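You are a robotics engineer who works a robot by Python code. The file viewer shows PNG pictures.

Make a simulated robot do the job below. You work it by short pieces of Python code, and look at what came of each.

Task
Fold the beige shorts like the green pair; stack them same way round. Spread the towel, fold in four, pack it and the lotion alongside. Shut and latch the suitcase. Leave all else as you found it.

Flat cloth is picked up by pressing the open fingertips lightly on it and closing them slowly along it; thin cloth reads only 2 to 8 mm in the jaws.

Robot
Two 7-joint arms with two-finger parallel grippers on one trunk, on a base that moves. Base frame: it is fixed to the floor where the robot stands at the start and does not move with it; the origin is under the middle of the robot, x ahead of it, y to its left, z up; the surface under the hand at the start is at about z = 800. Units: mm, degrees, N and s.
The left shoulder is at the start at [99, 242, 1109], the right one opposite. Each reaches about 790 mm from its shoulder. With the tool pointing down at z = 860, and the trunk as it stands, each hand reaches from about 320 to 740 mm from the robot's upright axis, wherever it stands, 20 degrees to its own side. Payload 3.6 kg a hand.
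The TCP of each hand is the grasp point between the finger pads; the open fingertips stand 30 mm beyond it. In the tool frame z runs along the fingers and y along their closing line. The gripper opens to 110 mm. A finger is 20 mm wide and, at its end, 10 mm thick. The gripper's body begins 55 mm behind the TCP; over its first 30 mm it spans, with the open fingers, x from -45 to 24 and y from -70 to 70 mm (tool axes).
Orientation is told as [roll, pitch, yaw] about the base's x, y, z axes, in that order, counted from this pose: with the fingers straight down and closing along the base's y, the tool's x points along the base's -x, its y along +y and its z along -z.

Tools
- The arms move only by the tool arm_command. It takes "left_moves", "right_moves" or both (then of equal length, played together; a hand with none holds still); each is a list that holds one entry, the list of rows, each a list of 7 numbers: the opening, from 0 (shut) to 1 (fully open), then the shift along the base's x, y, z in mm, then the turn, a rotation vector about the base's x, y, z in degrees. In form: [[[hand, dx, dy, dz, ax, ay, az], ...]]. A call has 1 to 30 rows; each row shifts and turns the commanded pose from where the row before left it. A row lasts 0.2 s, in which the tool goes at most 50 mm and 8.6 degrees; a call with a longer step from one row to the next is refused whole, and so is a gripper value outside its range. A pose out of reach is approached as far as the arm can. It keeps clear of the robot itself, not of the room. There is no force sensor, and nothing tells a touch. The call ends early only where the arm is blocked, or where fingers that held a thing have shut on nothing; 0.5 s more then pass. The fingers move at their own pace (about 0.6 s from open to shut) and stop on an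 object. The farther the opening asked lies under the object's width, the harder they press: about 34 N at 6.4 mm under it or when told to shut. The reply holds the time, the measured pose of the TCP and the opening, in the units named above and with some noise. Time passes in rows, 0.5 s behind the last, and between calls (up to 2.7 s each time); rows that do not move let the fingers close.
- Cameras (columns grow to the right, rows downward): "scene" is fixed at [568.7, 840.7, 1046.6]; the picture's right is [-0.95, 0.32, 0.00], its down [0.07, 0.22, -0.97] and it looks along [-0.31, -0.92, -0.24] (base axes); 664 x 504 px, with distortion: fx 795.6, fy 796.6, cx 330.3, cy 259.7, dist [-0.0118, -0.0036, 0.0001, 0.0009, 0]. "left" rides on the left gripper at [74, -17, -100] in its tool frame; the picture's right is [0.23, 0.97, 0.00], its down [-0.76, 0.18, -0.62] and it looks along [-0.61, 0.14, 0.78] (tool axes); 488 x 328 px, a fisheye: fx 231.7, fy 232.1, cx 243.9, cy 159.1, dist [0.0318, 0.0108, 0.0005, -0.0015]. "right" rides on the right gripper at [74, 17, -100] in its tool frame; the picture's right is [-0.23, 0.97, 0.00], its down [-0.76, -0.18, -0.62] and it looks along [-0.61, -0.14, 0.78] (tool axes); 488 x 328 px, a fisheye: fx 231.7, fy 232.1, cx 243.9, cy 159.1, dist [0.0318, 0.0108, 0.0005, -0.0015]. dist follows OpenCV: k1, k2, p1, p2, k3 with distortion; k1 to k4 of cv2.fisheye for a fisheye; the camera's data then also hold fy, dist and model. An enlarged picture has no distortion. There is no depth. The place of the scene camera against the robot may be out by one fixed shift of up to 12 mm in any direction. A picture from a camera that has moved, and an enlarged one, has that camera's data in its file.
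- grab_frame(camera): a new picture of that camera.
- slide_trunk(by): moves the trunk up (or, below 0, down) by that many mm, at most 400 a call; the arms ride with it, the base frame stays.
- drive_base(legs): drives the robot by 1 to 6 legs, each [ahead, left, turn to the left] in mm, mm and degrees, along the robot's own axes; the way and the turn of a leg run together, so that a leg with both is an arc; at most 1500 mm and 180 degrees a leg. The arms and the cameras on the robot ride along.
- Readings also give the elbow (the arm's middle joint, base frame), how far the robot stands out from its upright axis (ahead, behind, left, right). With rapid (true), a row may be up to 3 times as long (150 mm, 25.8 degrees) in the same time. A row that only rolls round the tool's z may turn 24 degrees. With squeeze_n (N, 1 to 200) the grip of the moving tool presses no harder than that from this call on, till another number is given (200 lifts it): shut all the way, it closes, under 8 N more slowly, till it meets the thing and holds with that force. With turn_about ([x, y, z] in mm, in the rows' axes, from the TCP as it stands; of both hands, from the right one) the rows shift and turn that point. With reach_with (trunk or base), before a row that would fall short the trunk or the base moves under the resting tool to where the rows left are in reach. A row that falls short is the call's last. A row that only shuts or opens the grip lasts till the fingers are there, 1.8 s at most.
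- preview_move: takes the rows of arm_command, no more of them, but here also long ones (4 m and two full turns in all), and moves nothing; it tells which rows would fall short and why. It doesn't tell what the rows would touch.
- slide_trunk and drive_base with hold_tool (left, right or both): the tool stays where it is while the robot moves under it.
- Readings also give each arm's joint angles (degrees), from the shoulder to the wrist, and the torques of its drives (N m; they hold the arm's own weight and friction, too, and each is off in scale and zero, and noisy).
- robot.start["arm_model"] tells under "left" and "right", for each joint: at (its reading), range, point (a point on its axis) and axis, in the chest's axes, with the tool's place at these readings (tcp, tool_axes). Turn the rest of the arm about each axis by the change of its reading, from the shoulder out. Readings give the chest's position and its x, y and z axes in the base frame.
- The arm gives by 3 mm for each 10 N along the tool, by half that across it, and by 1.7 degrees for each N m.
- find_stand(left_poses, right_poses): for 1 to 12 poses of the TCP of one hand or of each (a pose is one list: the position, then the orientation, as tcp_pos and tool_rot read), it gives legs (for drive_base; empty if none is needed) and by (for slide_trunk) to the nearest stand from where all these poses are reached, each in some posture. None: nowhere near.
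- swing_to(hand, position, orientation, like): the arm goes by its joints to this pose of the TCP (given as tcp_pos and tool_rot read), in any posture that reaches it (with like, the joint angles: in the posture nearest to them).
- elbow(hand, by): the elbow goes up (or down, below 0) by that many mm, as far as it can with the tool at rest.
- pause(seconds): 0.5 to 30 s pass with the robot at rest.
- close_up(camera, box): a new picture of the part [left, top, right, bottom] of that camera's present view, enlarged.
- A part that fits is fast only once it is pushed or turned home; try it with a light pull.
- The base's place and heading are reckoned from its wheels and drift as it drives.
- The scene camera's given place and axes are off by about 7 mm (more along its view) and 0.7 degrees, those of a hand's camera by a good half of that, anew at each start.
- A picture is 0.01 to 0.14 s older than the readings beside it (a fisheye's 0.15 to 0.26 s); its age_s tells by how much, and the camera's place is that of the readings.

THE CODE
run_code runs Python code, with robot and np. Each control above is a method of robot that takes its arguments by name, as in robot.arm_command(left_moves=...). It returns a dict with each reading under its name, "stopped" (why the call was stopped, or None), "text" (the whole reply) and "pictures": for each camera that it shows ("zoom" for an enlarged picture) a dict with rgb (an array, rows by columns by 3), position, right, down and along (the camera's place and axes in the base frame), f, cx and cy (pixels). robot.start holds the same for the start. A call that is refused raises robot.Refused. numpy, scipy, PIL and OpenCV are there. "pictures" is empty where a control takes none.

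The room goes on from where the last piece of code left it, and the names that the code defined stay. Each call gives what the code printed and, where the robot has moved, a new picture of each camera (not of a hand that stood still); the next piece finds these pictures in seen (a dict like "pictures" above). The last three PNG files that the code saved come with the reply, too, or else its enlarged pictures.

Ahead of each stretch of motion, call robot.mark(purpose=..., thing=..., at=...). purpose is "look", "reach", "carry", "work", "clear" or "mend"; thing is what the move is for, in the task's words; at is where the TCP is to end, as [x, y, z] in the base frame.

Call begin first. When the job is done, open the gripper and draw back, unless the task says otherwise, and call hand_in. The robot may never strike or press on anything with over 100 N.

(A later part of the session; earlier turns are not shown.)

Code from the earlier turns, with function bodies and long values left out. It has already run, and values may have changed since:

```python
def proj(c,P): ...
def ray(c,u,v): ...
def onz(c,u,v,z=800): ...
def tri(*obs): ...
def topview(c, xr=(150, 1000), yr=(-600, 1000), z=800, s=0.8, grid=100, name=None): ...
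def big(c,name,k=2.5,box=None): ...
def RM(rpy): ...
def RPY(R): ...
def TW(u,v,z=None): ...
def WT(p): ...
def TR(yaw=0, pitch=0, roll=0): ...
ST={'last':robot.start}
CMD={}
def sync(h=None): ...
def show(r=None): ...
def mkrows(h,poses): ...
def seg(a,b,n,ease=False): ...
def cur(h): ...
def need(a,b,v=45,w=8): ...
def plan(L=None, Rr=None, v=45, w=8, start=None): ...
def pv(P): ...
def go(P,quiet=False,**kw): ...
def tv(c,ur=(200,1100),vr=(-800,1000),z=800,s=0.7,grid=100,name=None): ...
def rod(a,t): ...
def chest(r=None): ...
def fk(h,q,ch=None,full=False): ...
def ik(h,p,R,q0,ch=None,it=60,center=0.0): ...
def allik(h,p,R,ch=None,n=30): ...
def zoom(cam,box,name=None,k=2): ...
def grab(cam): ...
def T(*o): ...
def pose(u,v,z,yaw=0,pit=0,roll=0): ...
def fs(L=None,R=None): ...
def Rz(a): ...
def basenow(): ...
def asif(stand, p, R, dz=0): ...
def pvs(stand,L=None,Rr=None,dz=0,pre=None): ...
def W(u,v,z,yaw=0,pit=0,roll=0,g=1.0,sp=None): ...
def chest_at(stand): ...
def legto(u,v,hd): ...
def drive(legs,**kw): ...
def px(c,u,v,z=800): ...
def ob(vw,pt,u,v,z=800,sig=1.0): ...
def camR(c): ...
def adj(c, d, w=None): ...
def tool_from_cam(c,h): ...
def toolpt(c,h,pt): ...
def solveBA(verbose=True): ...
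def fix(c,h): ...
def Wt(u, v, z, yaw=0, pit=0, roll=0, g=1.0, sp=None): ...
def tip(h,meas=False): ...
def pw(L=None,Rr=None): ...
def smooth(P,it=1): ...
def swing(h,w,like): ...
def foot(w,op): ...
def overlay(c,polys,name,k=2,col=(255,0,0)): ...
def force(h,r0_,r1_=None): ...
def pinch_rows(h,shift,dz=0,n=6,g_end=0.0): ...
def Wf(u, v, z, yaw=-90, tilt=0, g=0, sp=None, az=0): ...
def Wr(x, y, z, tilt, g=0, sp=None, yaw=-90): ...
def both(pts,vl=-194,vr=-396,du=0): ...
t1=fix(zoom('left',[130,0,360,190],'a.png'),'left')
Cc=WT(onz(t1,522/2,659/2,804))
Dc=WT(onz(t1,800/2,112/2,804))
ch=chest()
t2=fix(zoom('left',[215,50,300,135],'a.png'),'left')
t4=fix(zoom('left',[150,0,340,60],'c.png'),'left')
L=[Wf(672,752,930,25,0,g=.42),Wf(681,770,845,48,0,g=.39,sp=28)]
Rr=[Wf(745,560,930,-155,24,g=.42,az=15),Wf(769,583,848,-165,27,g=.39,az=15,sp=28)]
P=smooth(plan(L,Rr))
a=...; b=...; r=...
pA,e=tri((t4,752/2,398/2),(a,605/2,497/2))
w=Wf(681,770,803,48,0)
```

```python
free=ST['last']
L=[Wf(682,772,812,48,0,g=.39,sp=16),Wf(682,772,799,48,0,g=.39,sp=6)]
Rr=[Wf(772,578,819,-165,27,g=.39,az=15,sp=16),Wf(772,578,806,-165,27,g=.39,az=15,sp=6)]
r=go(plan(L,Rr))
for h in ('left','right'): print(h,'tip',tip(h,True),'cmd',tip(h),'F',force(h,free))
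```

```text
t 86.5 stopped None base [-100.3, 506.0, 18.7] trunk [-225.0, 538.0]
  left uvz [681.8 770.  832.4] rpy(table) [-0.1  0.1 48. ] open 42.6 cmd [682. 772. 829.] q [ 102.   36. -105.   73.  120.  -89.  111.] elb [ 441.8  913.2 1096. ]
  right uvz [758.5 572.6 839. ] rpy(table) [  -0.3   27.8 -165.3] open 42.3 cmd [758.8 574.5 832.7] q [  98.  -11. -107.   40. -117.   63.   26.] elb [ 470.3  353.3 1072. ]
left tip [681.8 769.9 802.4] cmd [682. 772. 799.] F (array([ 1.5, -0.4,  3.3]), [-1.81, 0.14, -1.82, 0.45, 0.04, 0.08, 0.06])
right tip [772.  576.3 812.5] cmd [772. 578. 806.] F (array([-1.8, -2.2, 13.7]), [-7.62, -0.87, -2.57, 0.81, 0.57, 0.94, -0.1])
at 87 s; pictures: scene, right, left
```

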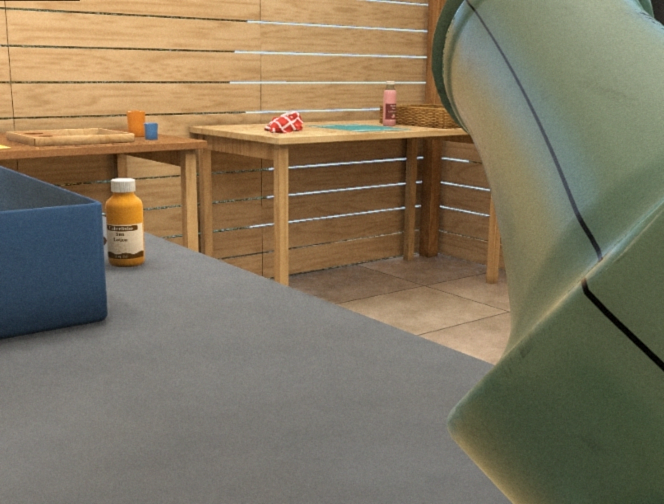

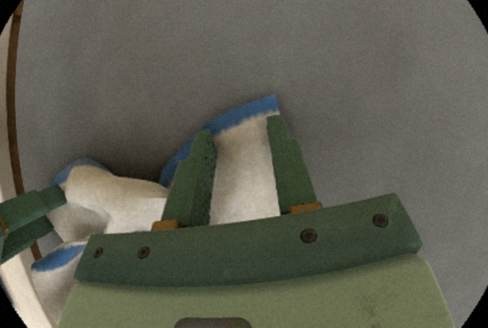

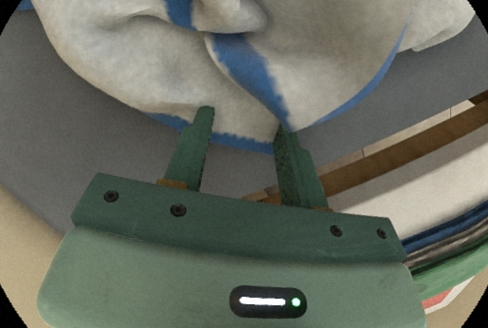

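```python
robot.mark(purpose='work',thing='towel',at=CMD['left']['p'].tolist())
r=go({'left':pinch_rows('left',0,-0.5,5),'right':pinch_rows('right',0,2,5)})
for h in ('left','right'): print(h,'tip',tip(h,True),'cmd',tip(h),'F',force(h,free))
zoom('left',[170,60,320,190],'a.png'); zoom('right',[170,60,320,190],'b.png');
```

```text
t 89.8 stopped None base [-100.3, 506.0, 18.7] trunk [-225.0, 538.0]
  left uvz [681.  769.5 832.2] rpy(table) [-0.3 -0.2 48.1] open 10.2 cmd [682.  772.  828.5] q [ 102.   36. -105.   74.  120.  -89.  111.] elb [ 441.   914.5 1095.9]
  right uvz [758.5 572.9 839.2] rpy(table) [  -0.1   27.5 -165.2] open 4.8 cmd [758.8 574.5 834.7] q [  98.  -11. -107.   39. -117.   64.   26.] elb [ 470.7  355.4 1072.1]
left tip [681.2 769.4 802.2] cmd [682.  772.  798.5] F (array([-0.3,  0.2,  6.2]), [-2.79, -0.31, -2.13, 0.18, 0.02, 0.13, 0.04])
right tip [771.9 576.5 812.6] cmd [772. 578. 808.] F (array([-1.6, -0.7, 10.8]), [-5.87, -0.25, -2.48, 0.07, 0.32, 0.97, -0.05])
at 90 s; pictures: scene, right, left, a.png, b.png
```

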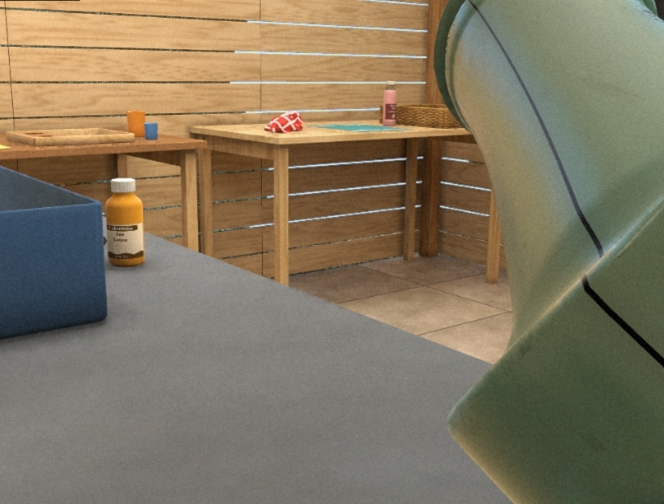

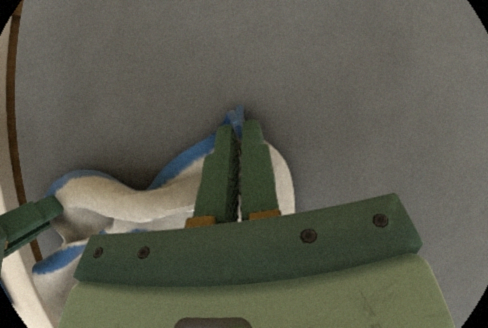

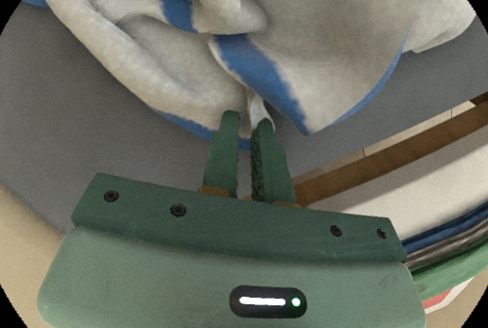

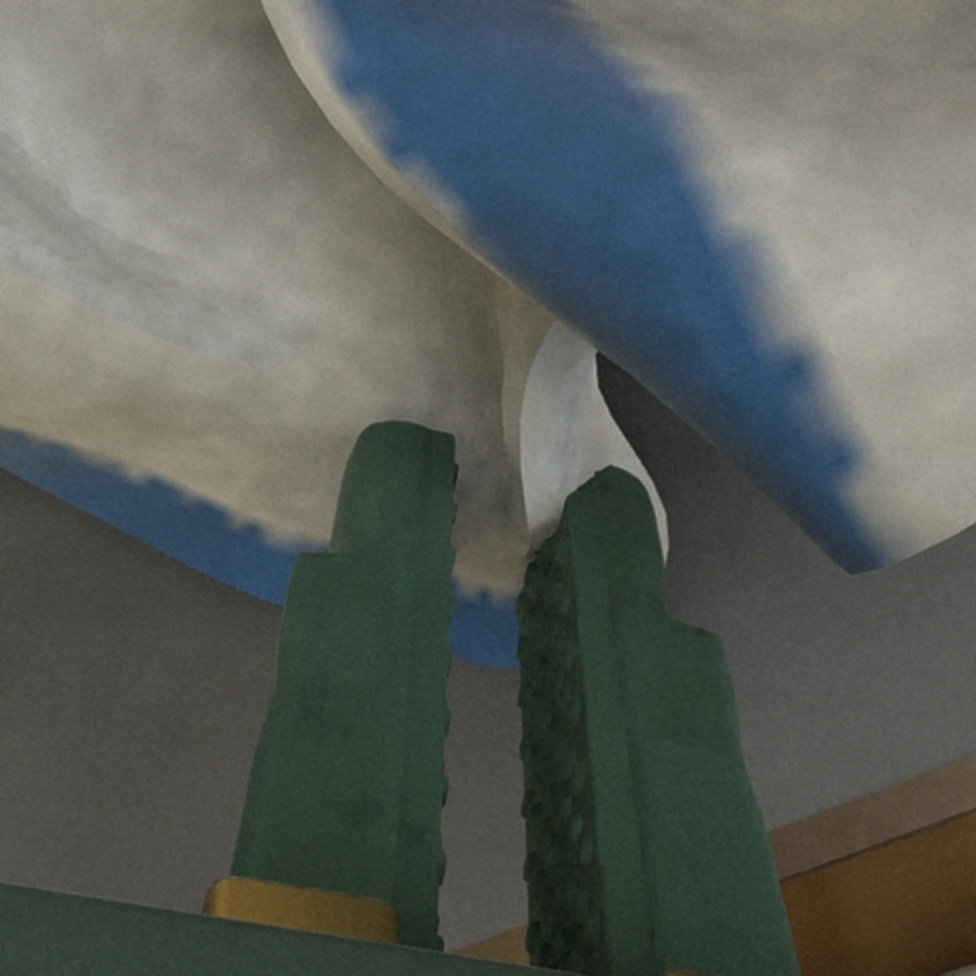

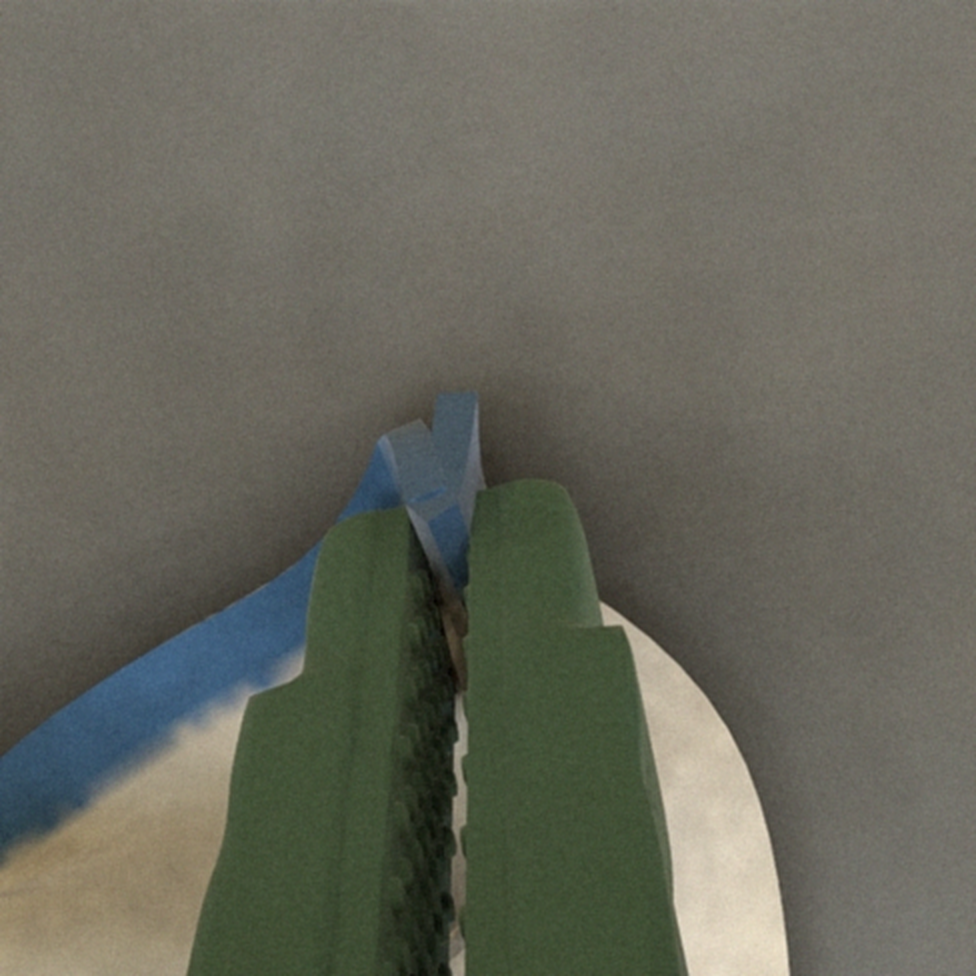

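```python
L=[Wf(682,771,820,48,0,sp=8),Wf(690,768,880,38,8,sp=20,az=20)]
Rr=[Wf(772,577,828,-165,27,az=15,sp=8),Wf(762,555,885,-170,30,az=12,sp=20)]
r=go(plan(L,Rr))
zoom('left',[130,0,370,190],'a.png'); zoom('right',[30,40,330,240],'b.png');
```

```text
t 92.2 stopped None base [-100.3, 506.0, 18.7] trunk [-225.0, 538.0]
  left uvz [686.  765.1 910.4] rpy(table) [-2.2 -7.6 38.2] open 9.9 cmd [686.1 766.6 909.7] q [ 110.   39. -104.   83.  118.  -94.  110.] elb [ 430.9  927.7 1134.9]
  right uvz [747.8 550.8 911.2] rpy(table) [  -1.1   30.  -170.5] open 4.5 cmd [747.3 551.9 911. ] q [ 108.   -2. -107.   60. -121.   69.   39.] elb [ 481.8  305.  1129.2]
at 92 s; pictures: scene, right, left, a.png, b.png
```

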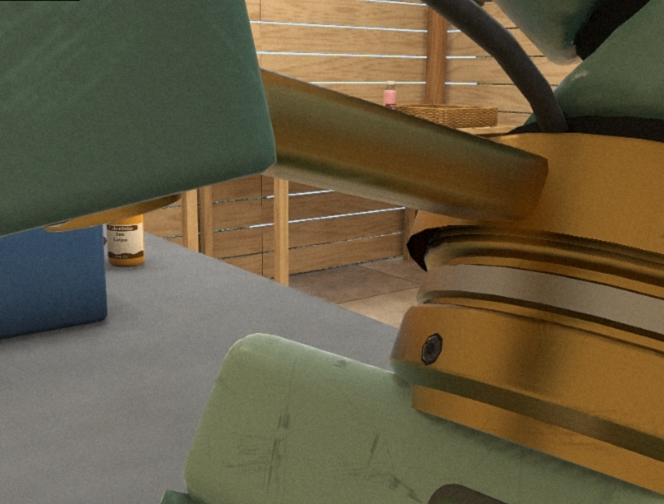

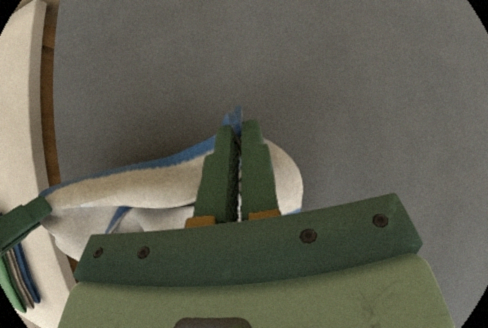

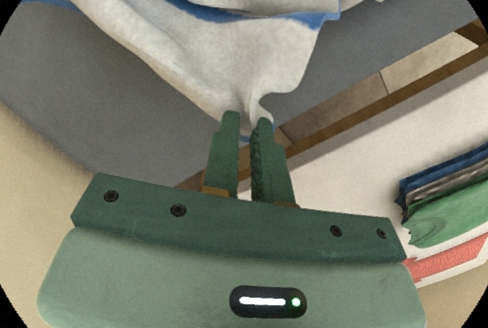

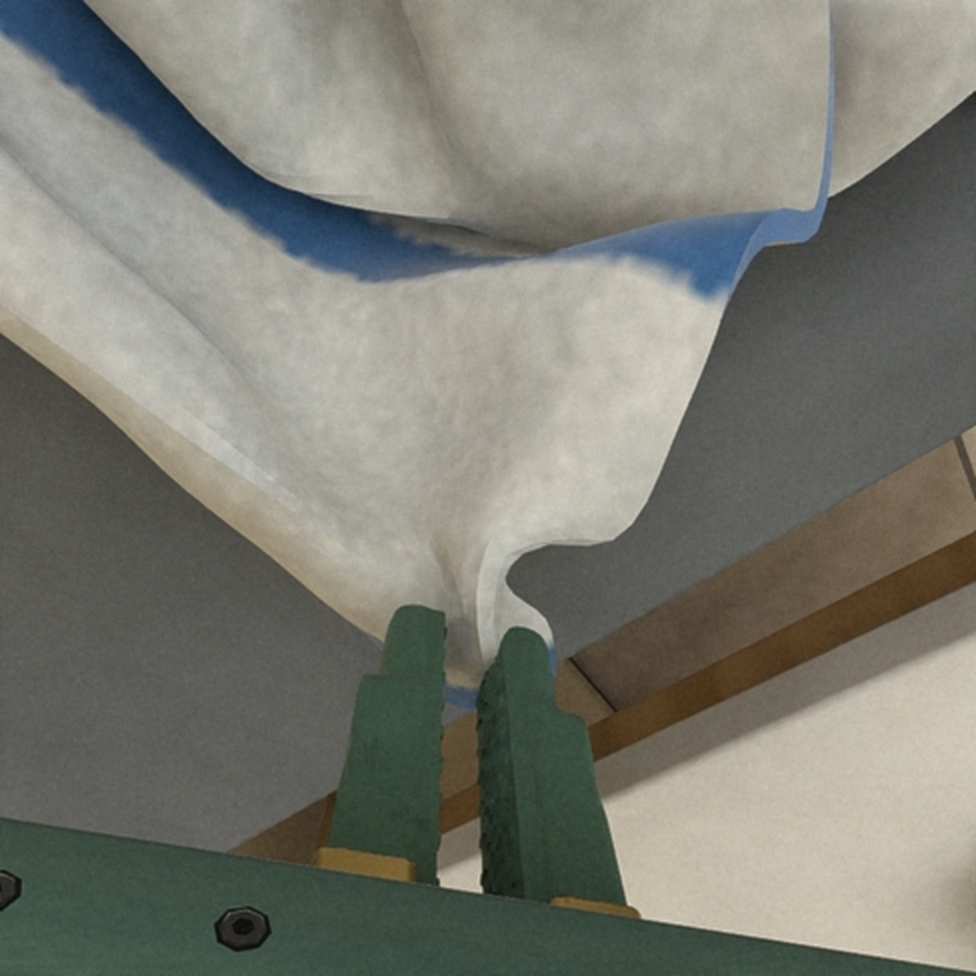

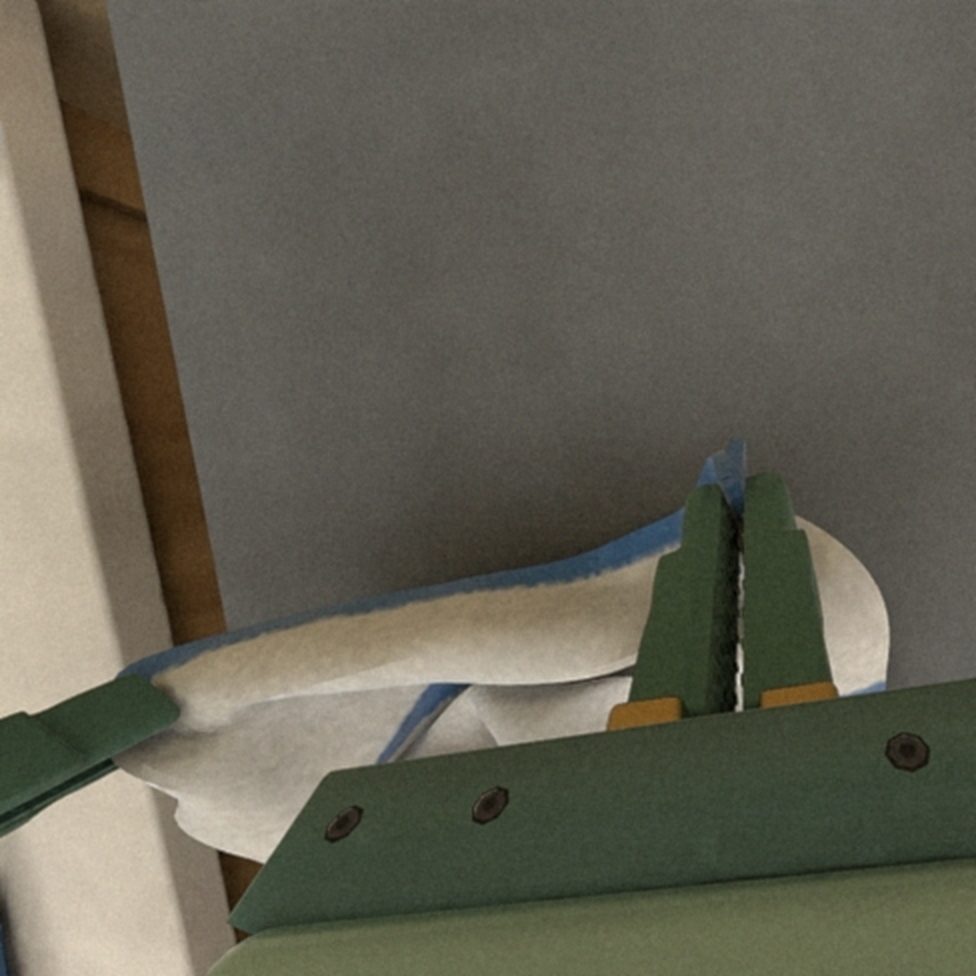

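```python
L=[Wf(712,720,1020,20,30,az=10,sp=28),Wf(735,660,1200,4,58,az=3,sp=30),Wf(750,640,1335,0,78,sp=28)]
Rr=[Wf(745,494,1020,-175,42,az=6,sp=28),Wf(742,431,1200,-180,62,sp=30),Wf(750,410,1335,-180,78,sp=28)]
P=smooth(plan(L,Rr)); r=pv(P)
def tw(pts,vl=640,vr=410): return ([Wf(p[0],vl,p[1],0,p[2],sp=p[3]) for p in pts],[Wf(p[0],vr,p[1],-180,p[2],sp=p[3]) for p in pts])
L2,R2=tw([(905,1300,85,30),(830,1250,78,30),(600,1030,50,30),(450,880,20,30),(392,820,0,30)])
pw(L+L2,Rr+R2)
if 'every row is in reach' in r['text']:
    robot.mark(purpose='work',thing='towel',at=Wf(392,640,820,0,0)[0].tolist())
    r=go(P)
    a=fix(zoom('left',[20,0,460,200],'a.png'),'left'); b=fix(zoom('right',[0,40,330,240],'b.png'),'right')
```

```text
18 rows: every row is in reach
left hand would fall short: row 7, 8 (row 7: joint 4 at its end (1 is at the shoulder); short by 47.0 mm and 7.0 degrees; another posture of the arm reaches the last pose; with reach_with the robot looks for a place from which the rows are in reach)
t 96.3 stopped None base [-100.3, 506.0, 18.7] trunk [-225.0, 538.0]
  left uvz [ 720.5  637.8 1341.6] rpy(table) [ -0.7 -78.1   0.6] open 9.6 cmd [ 720.7  640.  1341.2] q [137.  28. -86.  90.  76. -87.  91.] elb [ 409.6  876.2 1272. ]
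  right uvz [ 721.1  408.9 1340.8] rpy(table) [  -1.2   78.2 -181.3] open 4.5 cmd [ 720.7  410.  1341.2] q [ 149.   24. -103.   87. -143.   77.   53.] elb [ 382.2  171.4 1317.3]
at 99 s; pictures: scene, right, left, a.png, b.png
```

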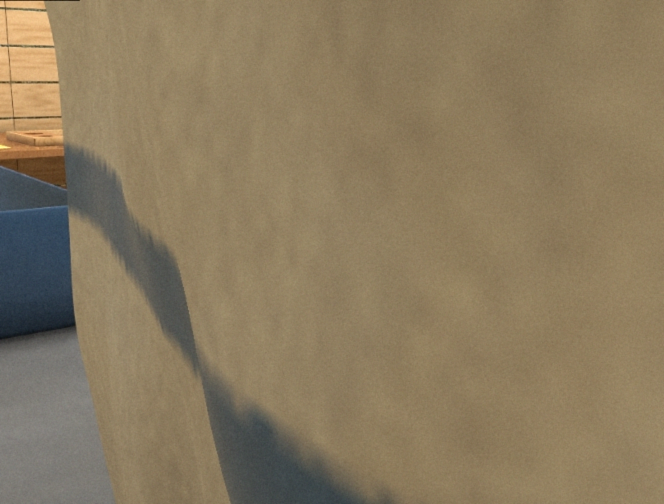

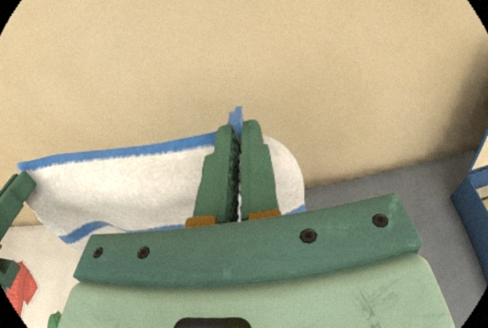

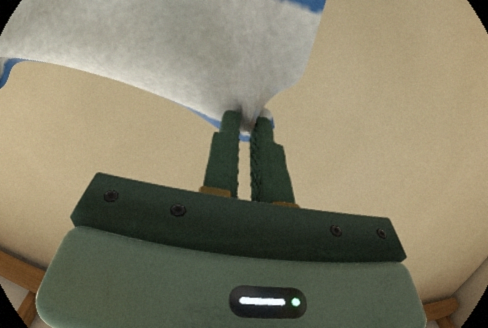

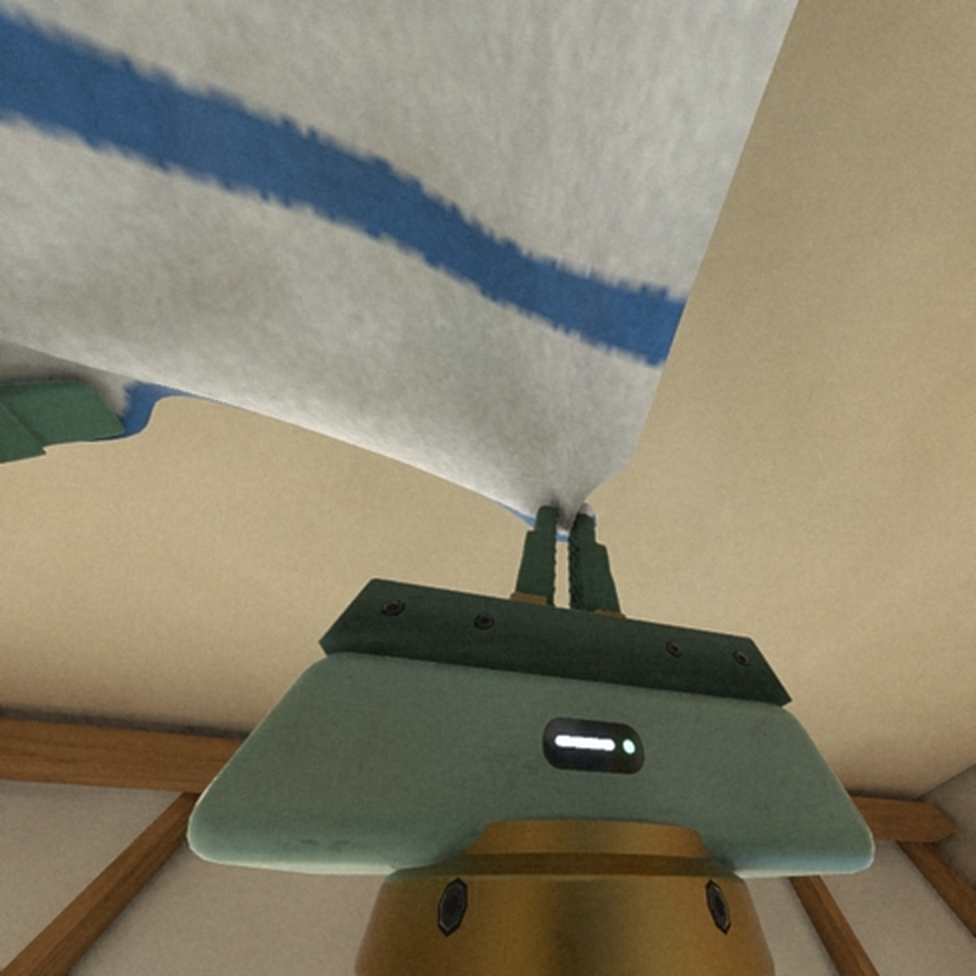

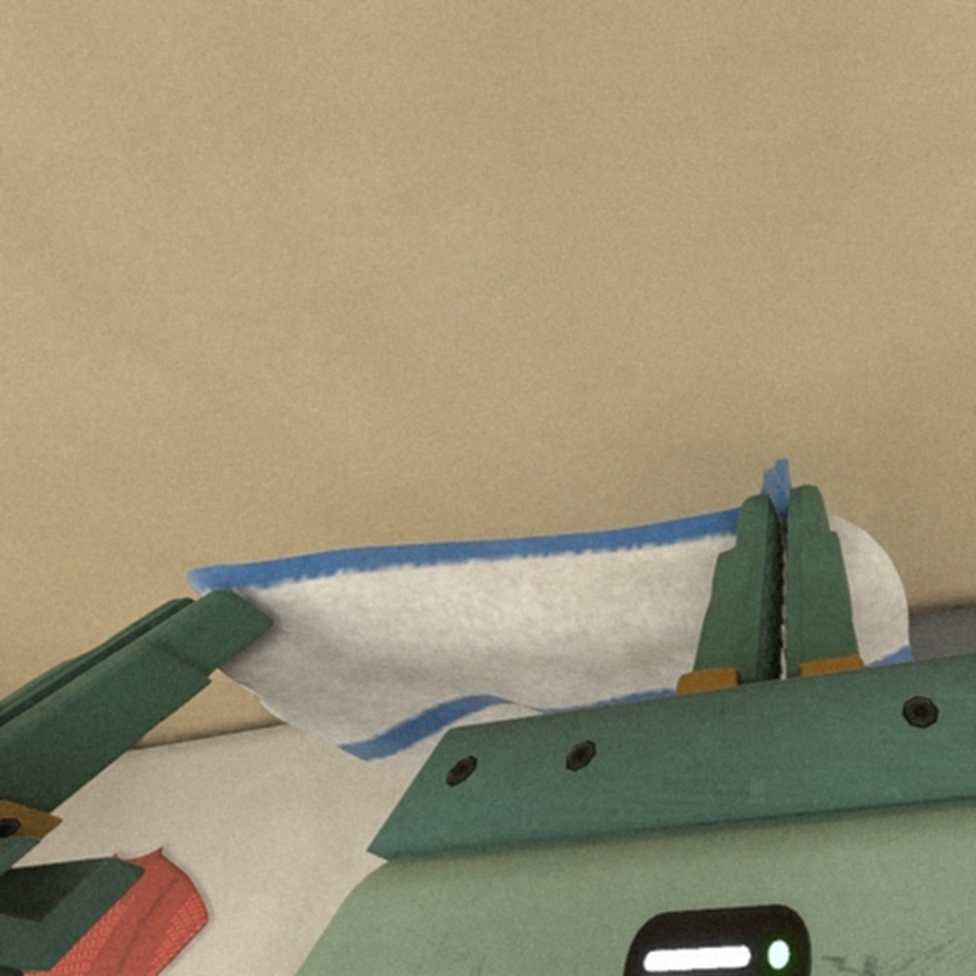

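```python
r=drive([legto(68,215,0)])
for h in ('left','right'): print(h,tip(h,True))
```

```text
t 103.3 stopped None base [-3.9, 227.0, 19.5] trunk [-225.0, 538.0]
  left uvz [ 718.5  348.  1341.5] rpy(table) [ -1.2 -78.1   1.6] open 9.6 cmd [ 718.5  348.  1341.5] q [137.  28. -86.  89.  76. -87.  91.] elb [ 405.2  581.8 1272. ]
  right uvz [ 720.4  119.2 1340.6] rpy(table) [  -0.8   78.2 -180.4] open 4.5 cmd [ 720.4  119.2 1340.6] q [ 149.   23. -103.   87. -143.   77.   53.] elb [ 383.8 -123.6 1317.1]
  stand [ 71.3 215.5] 0.2
left [ 747.8  348.2 1335.3]
right [ 749.7  119.4 1334.5]
at 104 s; pictures: scene, right, left
```

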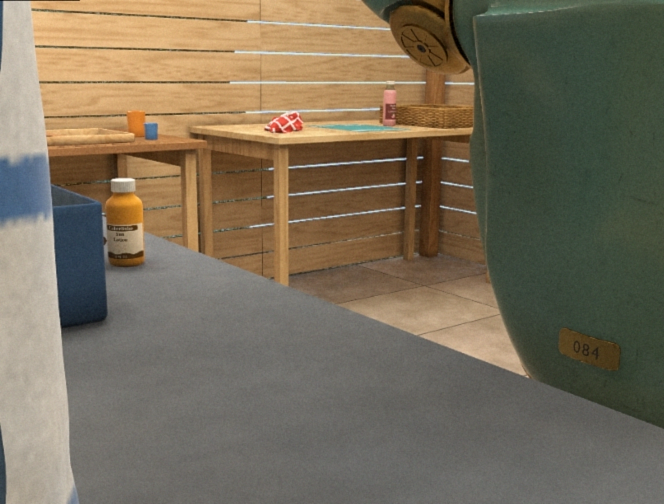

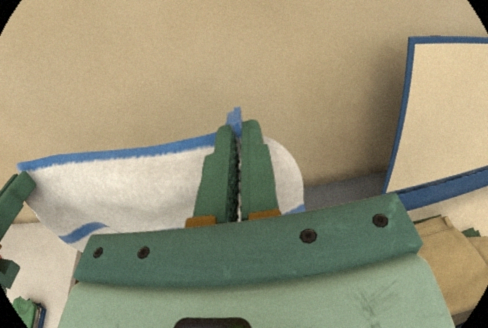

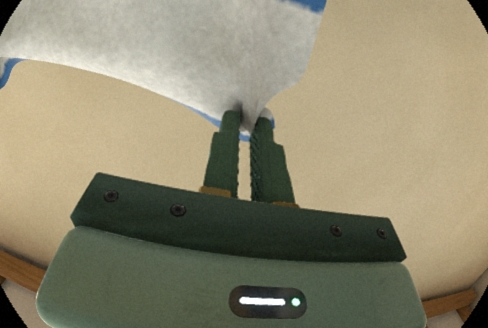

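```python
sc=fix(seen['scene'],'scene')
def onv(c,x,y,v):
    d=WT(ray(c,x,y)); o=WT(c['position']); return o+d*(v-o[1])/d[1]
def onu(c,x,y,u):
    d=WT(ray(c,x,y)); o=WT(c['position']); return o+d*(u-o[0])/d[0]
print(WT(sc['position']))
for v in (360,380): print(v,onv(sc,47,183,v),onv(sc,75,500,v),onv(sc,30,0,v))
a=fix(zoom('left',[0,0,488,210],'a.png'),'left'); zoom('scene',[0,0,140,504],'b.png',1.5)
```

```text
[ 799.5  593.5 1048.2]
360 [ 728.7  360.  1014.9] [727.7 360.  912.2] [ 729.5  360.  1065.7]
380 [ 734.7  380.  1017.7] [733.8 380.  923.8] [ 735.5  380.  1064.2]
at 106 s; pictures: a.png, b.png
```

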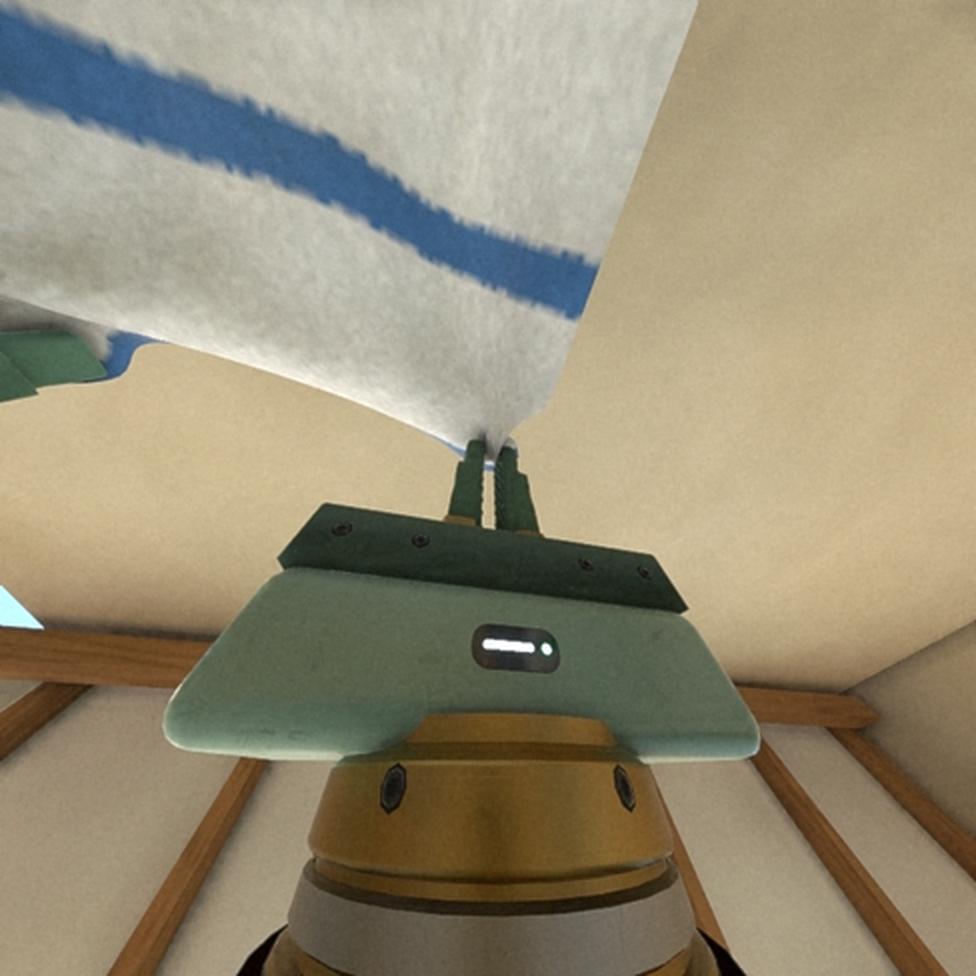

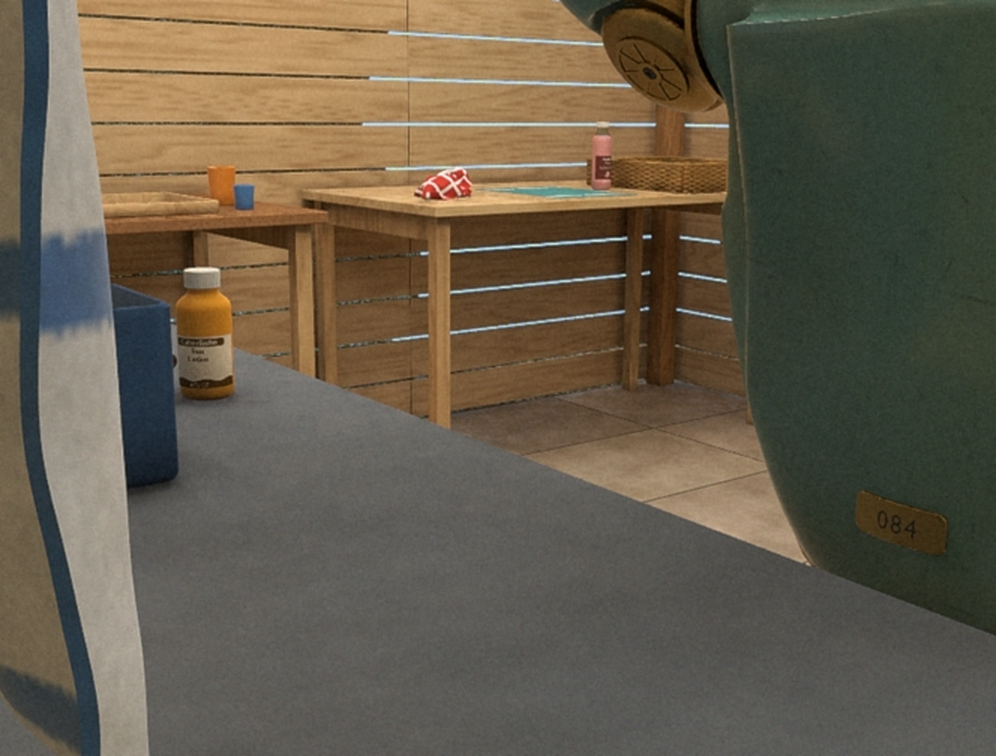

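```python
s1=fix(zoom('scene',[0,300,30,504],'a.png',1.5),'scene'); s2=fix(zoom('scene',[0,490,300,504],'b.png',1.5),'scene')
print({k:s2[k] for k in ('f','cx','cy')})
```

```text
{'f': 1752.2, 'cx': 730.9, 'cy': -68.8}
at 106 s; pictures: a.png, b.png
```

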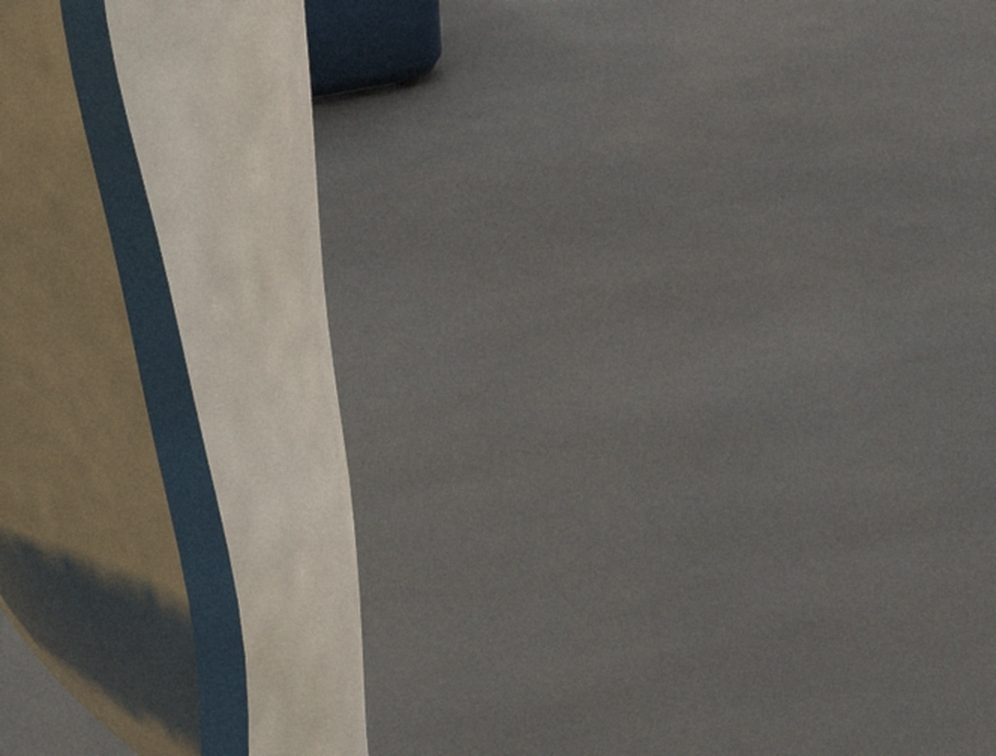

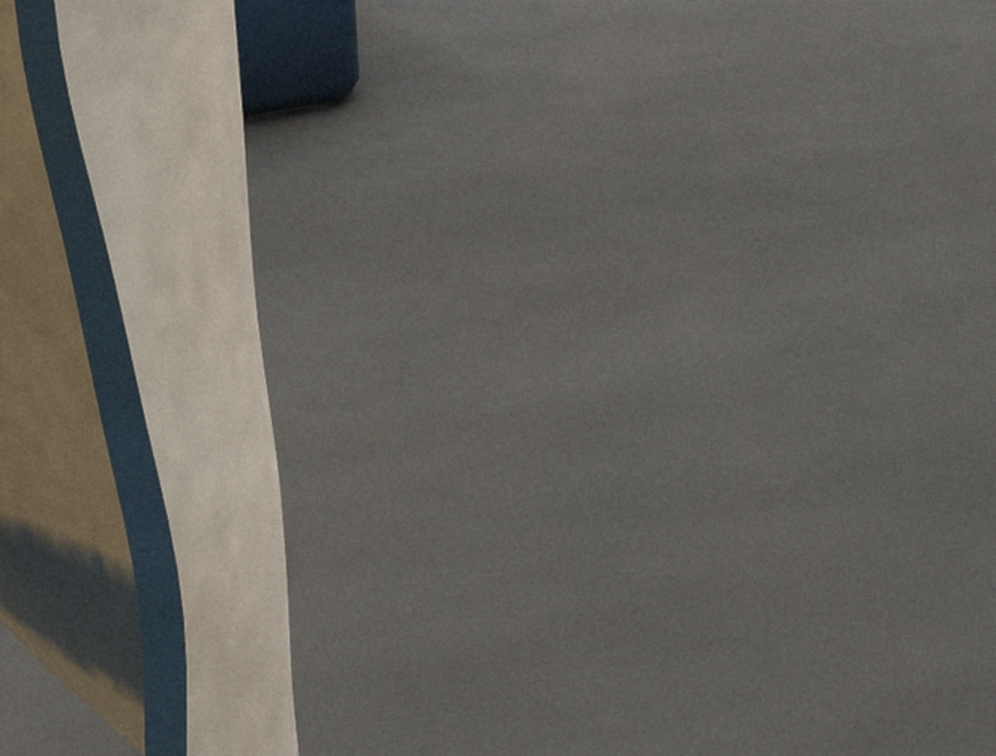

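```python
L,Rr=tw([(850,1305,82,28),(897,1262,84,22),(880,1228,82,16),(812,1203,76,22),(700,1100,58,30),(596,1000,38,30),(498,902,16,30),(445,850,4,24),(408,820,0,16)],vl=350,vr=118)
P=smooth(plan(L,Rr)); 
Pa={k:x[:15] for k,x in P.items()}; r=pv(P)
if 'every row is in reach' in r['text']:
    robot.mark(purpose='work',thing='towel',at=Wf(408,350,820,0,0)[0].tolist())
    r=go(P)
    a=fix(zoom('left',[20,0,460,200],'a.png'),'left'); b=fix(zoom('right',[0,0,400,240],'b.png'),'right')
```

```text
35 rows: every row is in reach
t 113.9 stopped None base [-3.9, 226.9, 19.5] trunk [-225.0, 538.0]
  left uvz [407.6 347.9 850.4] rpy(table) [-0.1 -0.1  0.2] open 9.6 cmd [408. 350. 850.] q [ 106.   38. -110.  138.  106.  -91.  128.] elb [ 431.4  626.7 1114.8]
  right uvz [408.1 116.3 849.3] rpy(table) [  -0.1    0.4 -180.4] open 4.5 cmd [408. 118. 850.] q [ 108.   30. -111.  135. -126.   88.   81.] elb [ 456.5 -155.5 1126.1]
at 114 s; pictures: scene, right, left, a.png, b.png
```

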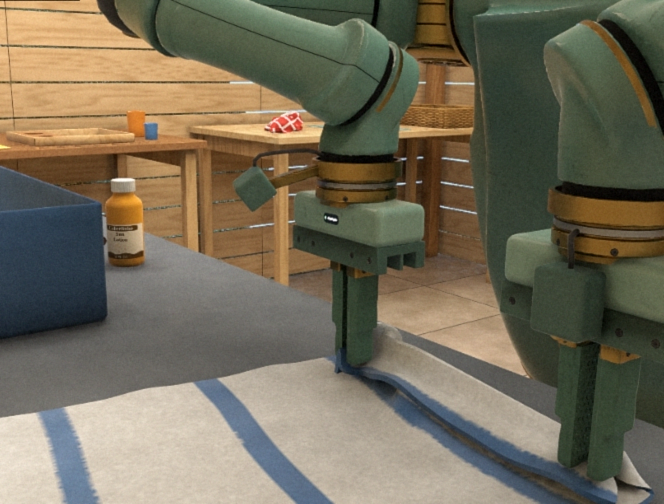

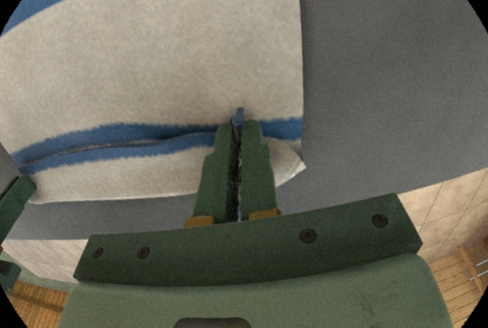

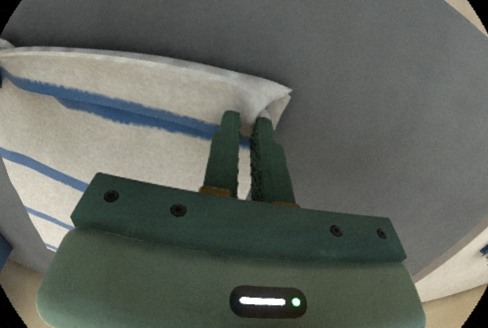

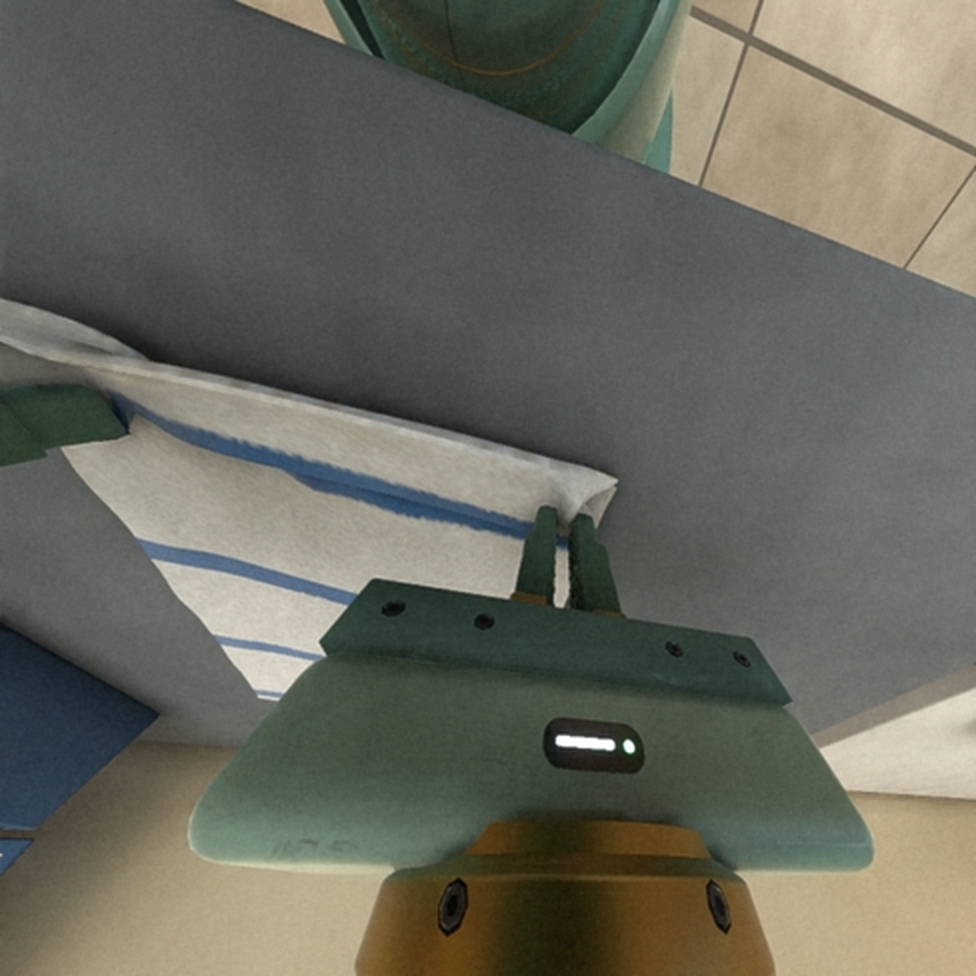

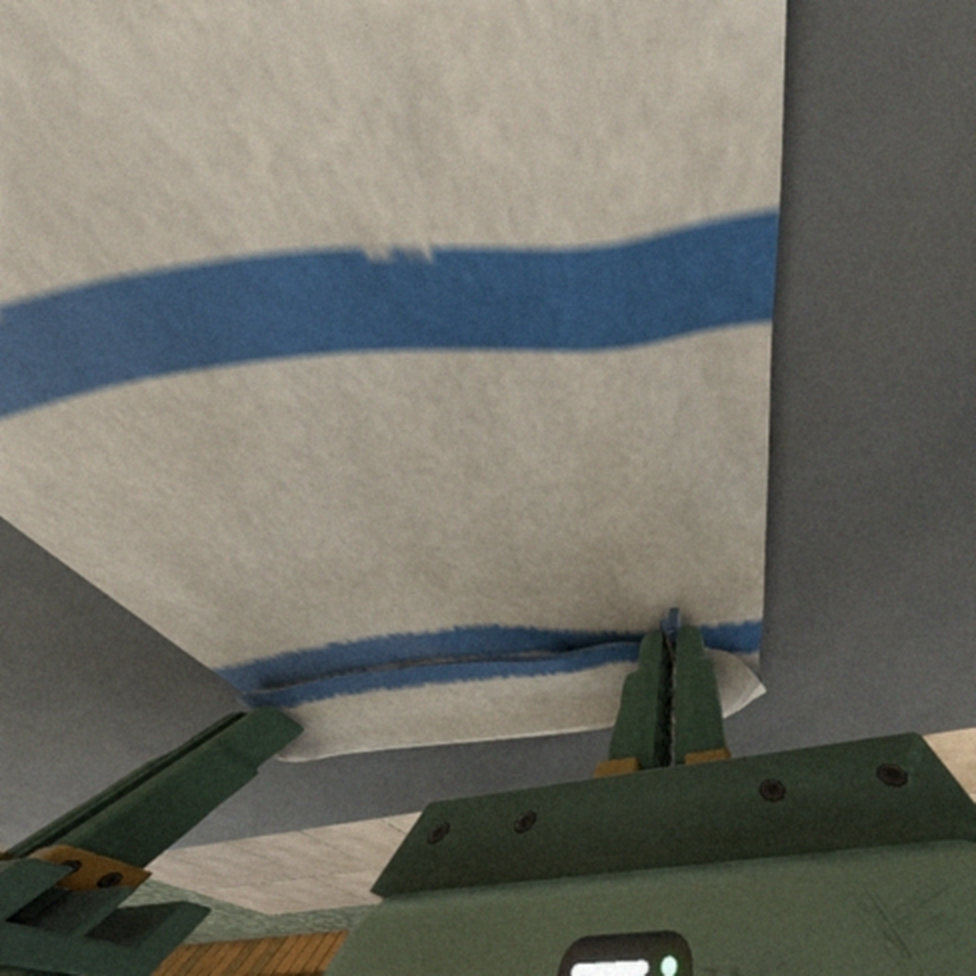

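```python
print('far right corner',WT(onz(a,258/2,700/2,803)),'stripe2 right',WT(onz(b,763/2,636/2,803)),'stripe3',WT(onz(b,775/2,265/2,803)))
L=[Wf(397,350,846,0,0,sp=14),Wf(386,350,866,0,-3,sp=14),Wf(386,358,868,0,-3,g=.3),Wf(386,358,868,0,-3,g=.3),Wf(392,358,915,0,-3,g=.39,sp=25)]
Rr=[Wf(397,118,846,-180,0,sp=14),Wf(386,118,866,-180,-3,sp=14),Wf(386,110,868,-180,-3,g=.3),Wf(386,110,868,-180,-3,g=.3),Wf(392,110,915,-180,-3,g=.39,sp=25)]
P=plan(L,Rr); r=pv(P)
if 'every row is in reach' in r['text']:
    robot.mark(purpose='clear',thing='towel',at=L[-1][0].tolist())
    r=go(P)
    a=fix(zoom('left',[20,0,460,200]),'left'); b=fix(zoom('right',[0,0,400,240]),'right')
    tv(a,z=803,ur=(250,900),vr=(0,500),s=1.4,grid=50,name='a.png'); tv(b,z=803,ur=(250,900),vr=(0,500),s=1.4,grid=50,name='b.png')
```

```text
far right corner [769.7  25.7 803. ] stripe2 right [394.  73. 803.] stripe3 [514.8  60.3 803. ]
9 rows: every row is in reach
t 116.3 stopped None base [-3.9, 226.9, 19.5] trunk [-225.0, 538.0]
  left uvz [393.1 356.8 945.5] rpy(table) [-0.2  3.1  0. ] open 42.6 cmd [393.6 358.  945. ] q [ 121.   41. -102.  141.  131.  -94.  125.] elb [ 409.4  642.9 1183.1]
  right uvz [393.3 108.8 944.6] rpy(table) [   0.   -3. -180.] open 42.6 cmd [393.6 110.  945. ] q [ 119.   34. -100.  138. -107.   95.   74.] elb [ 437. -174. 1182.]
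at 116 s; pictures: scene, right, left, a.png, b.png
```

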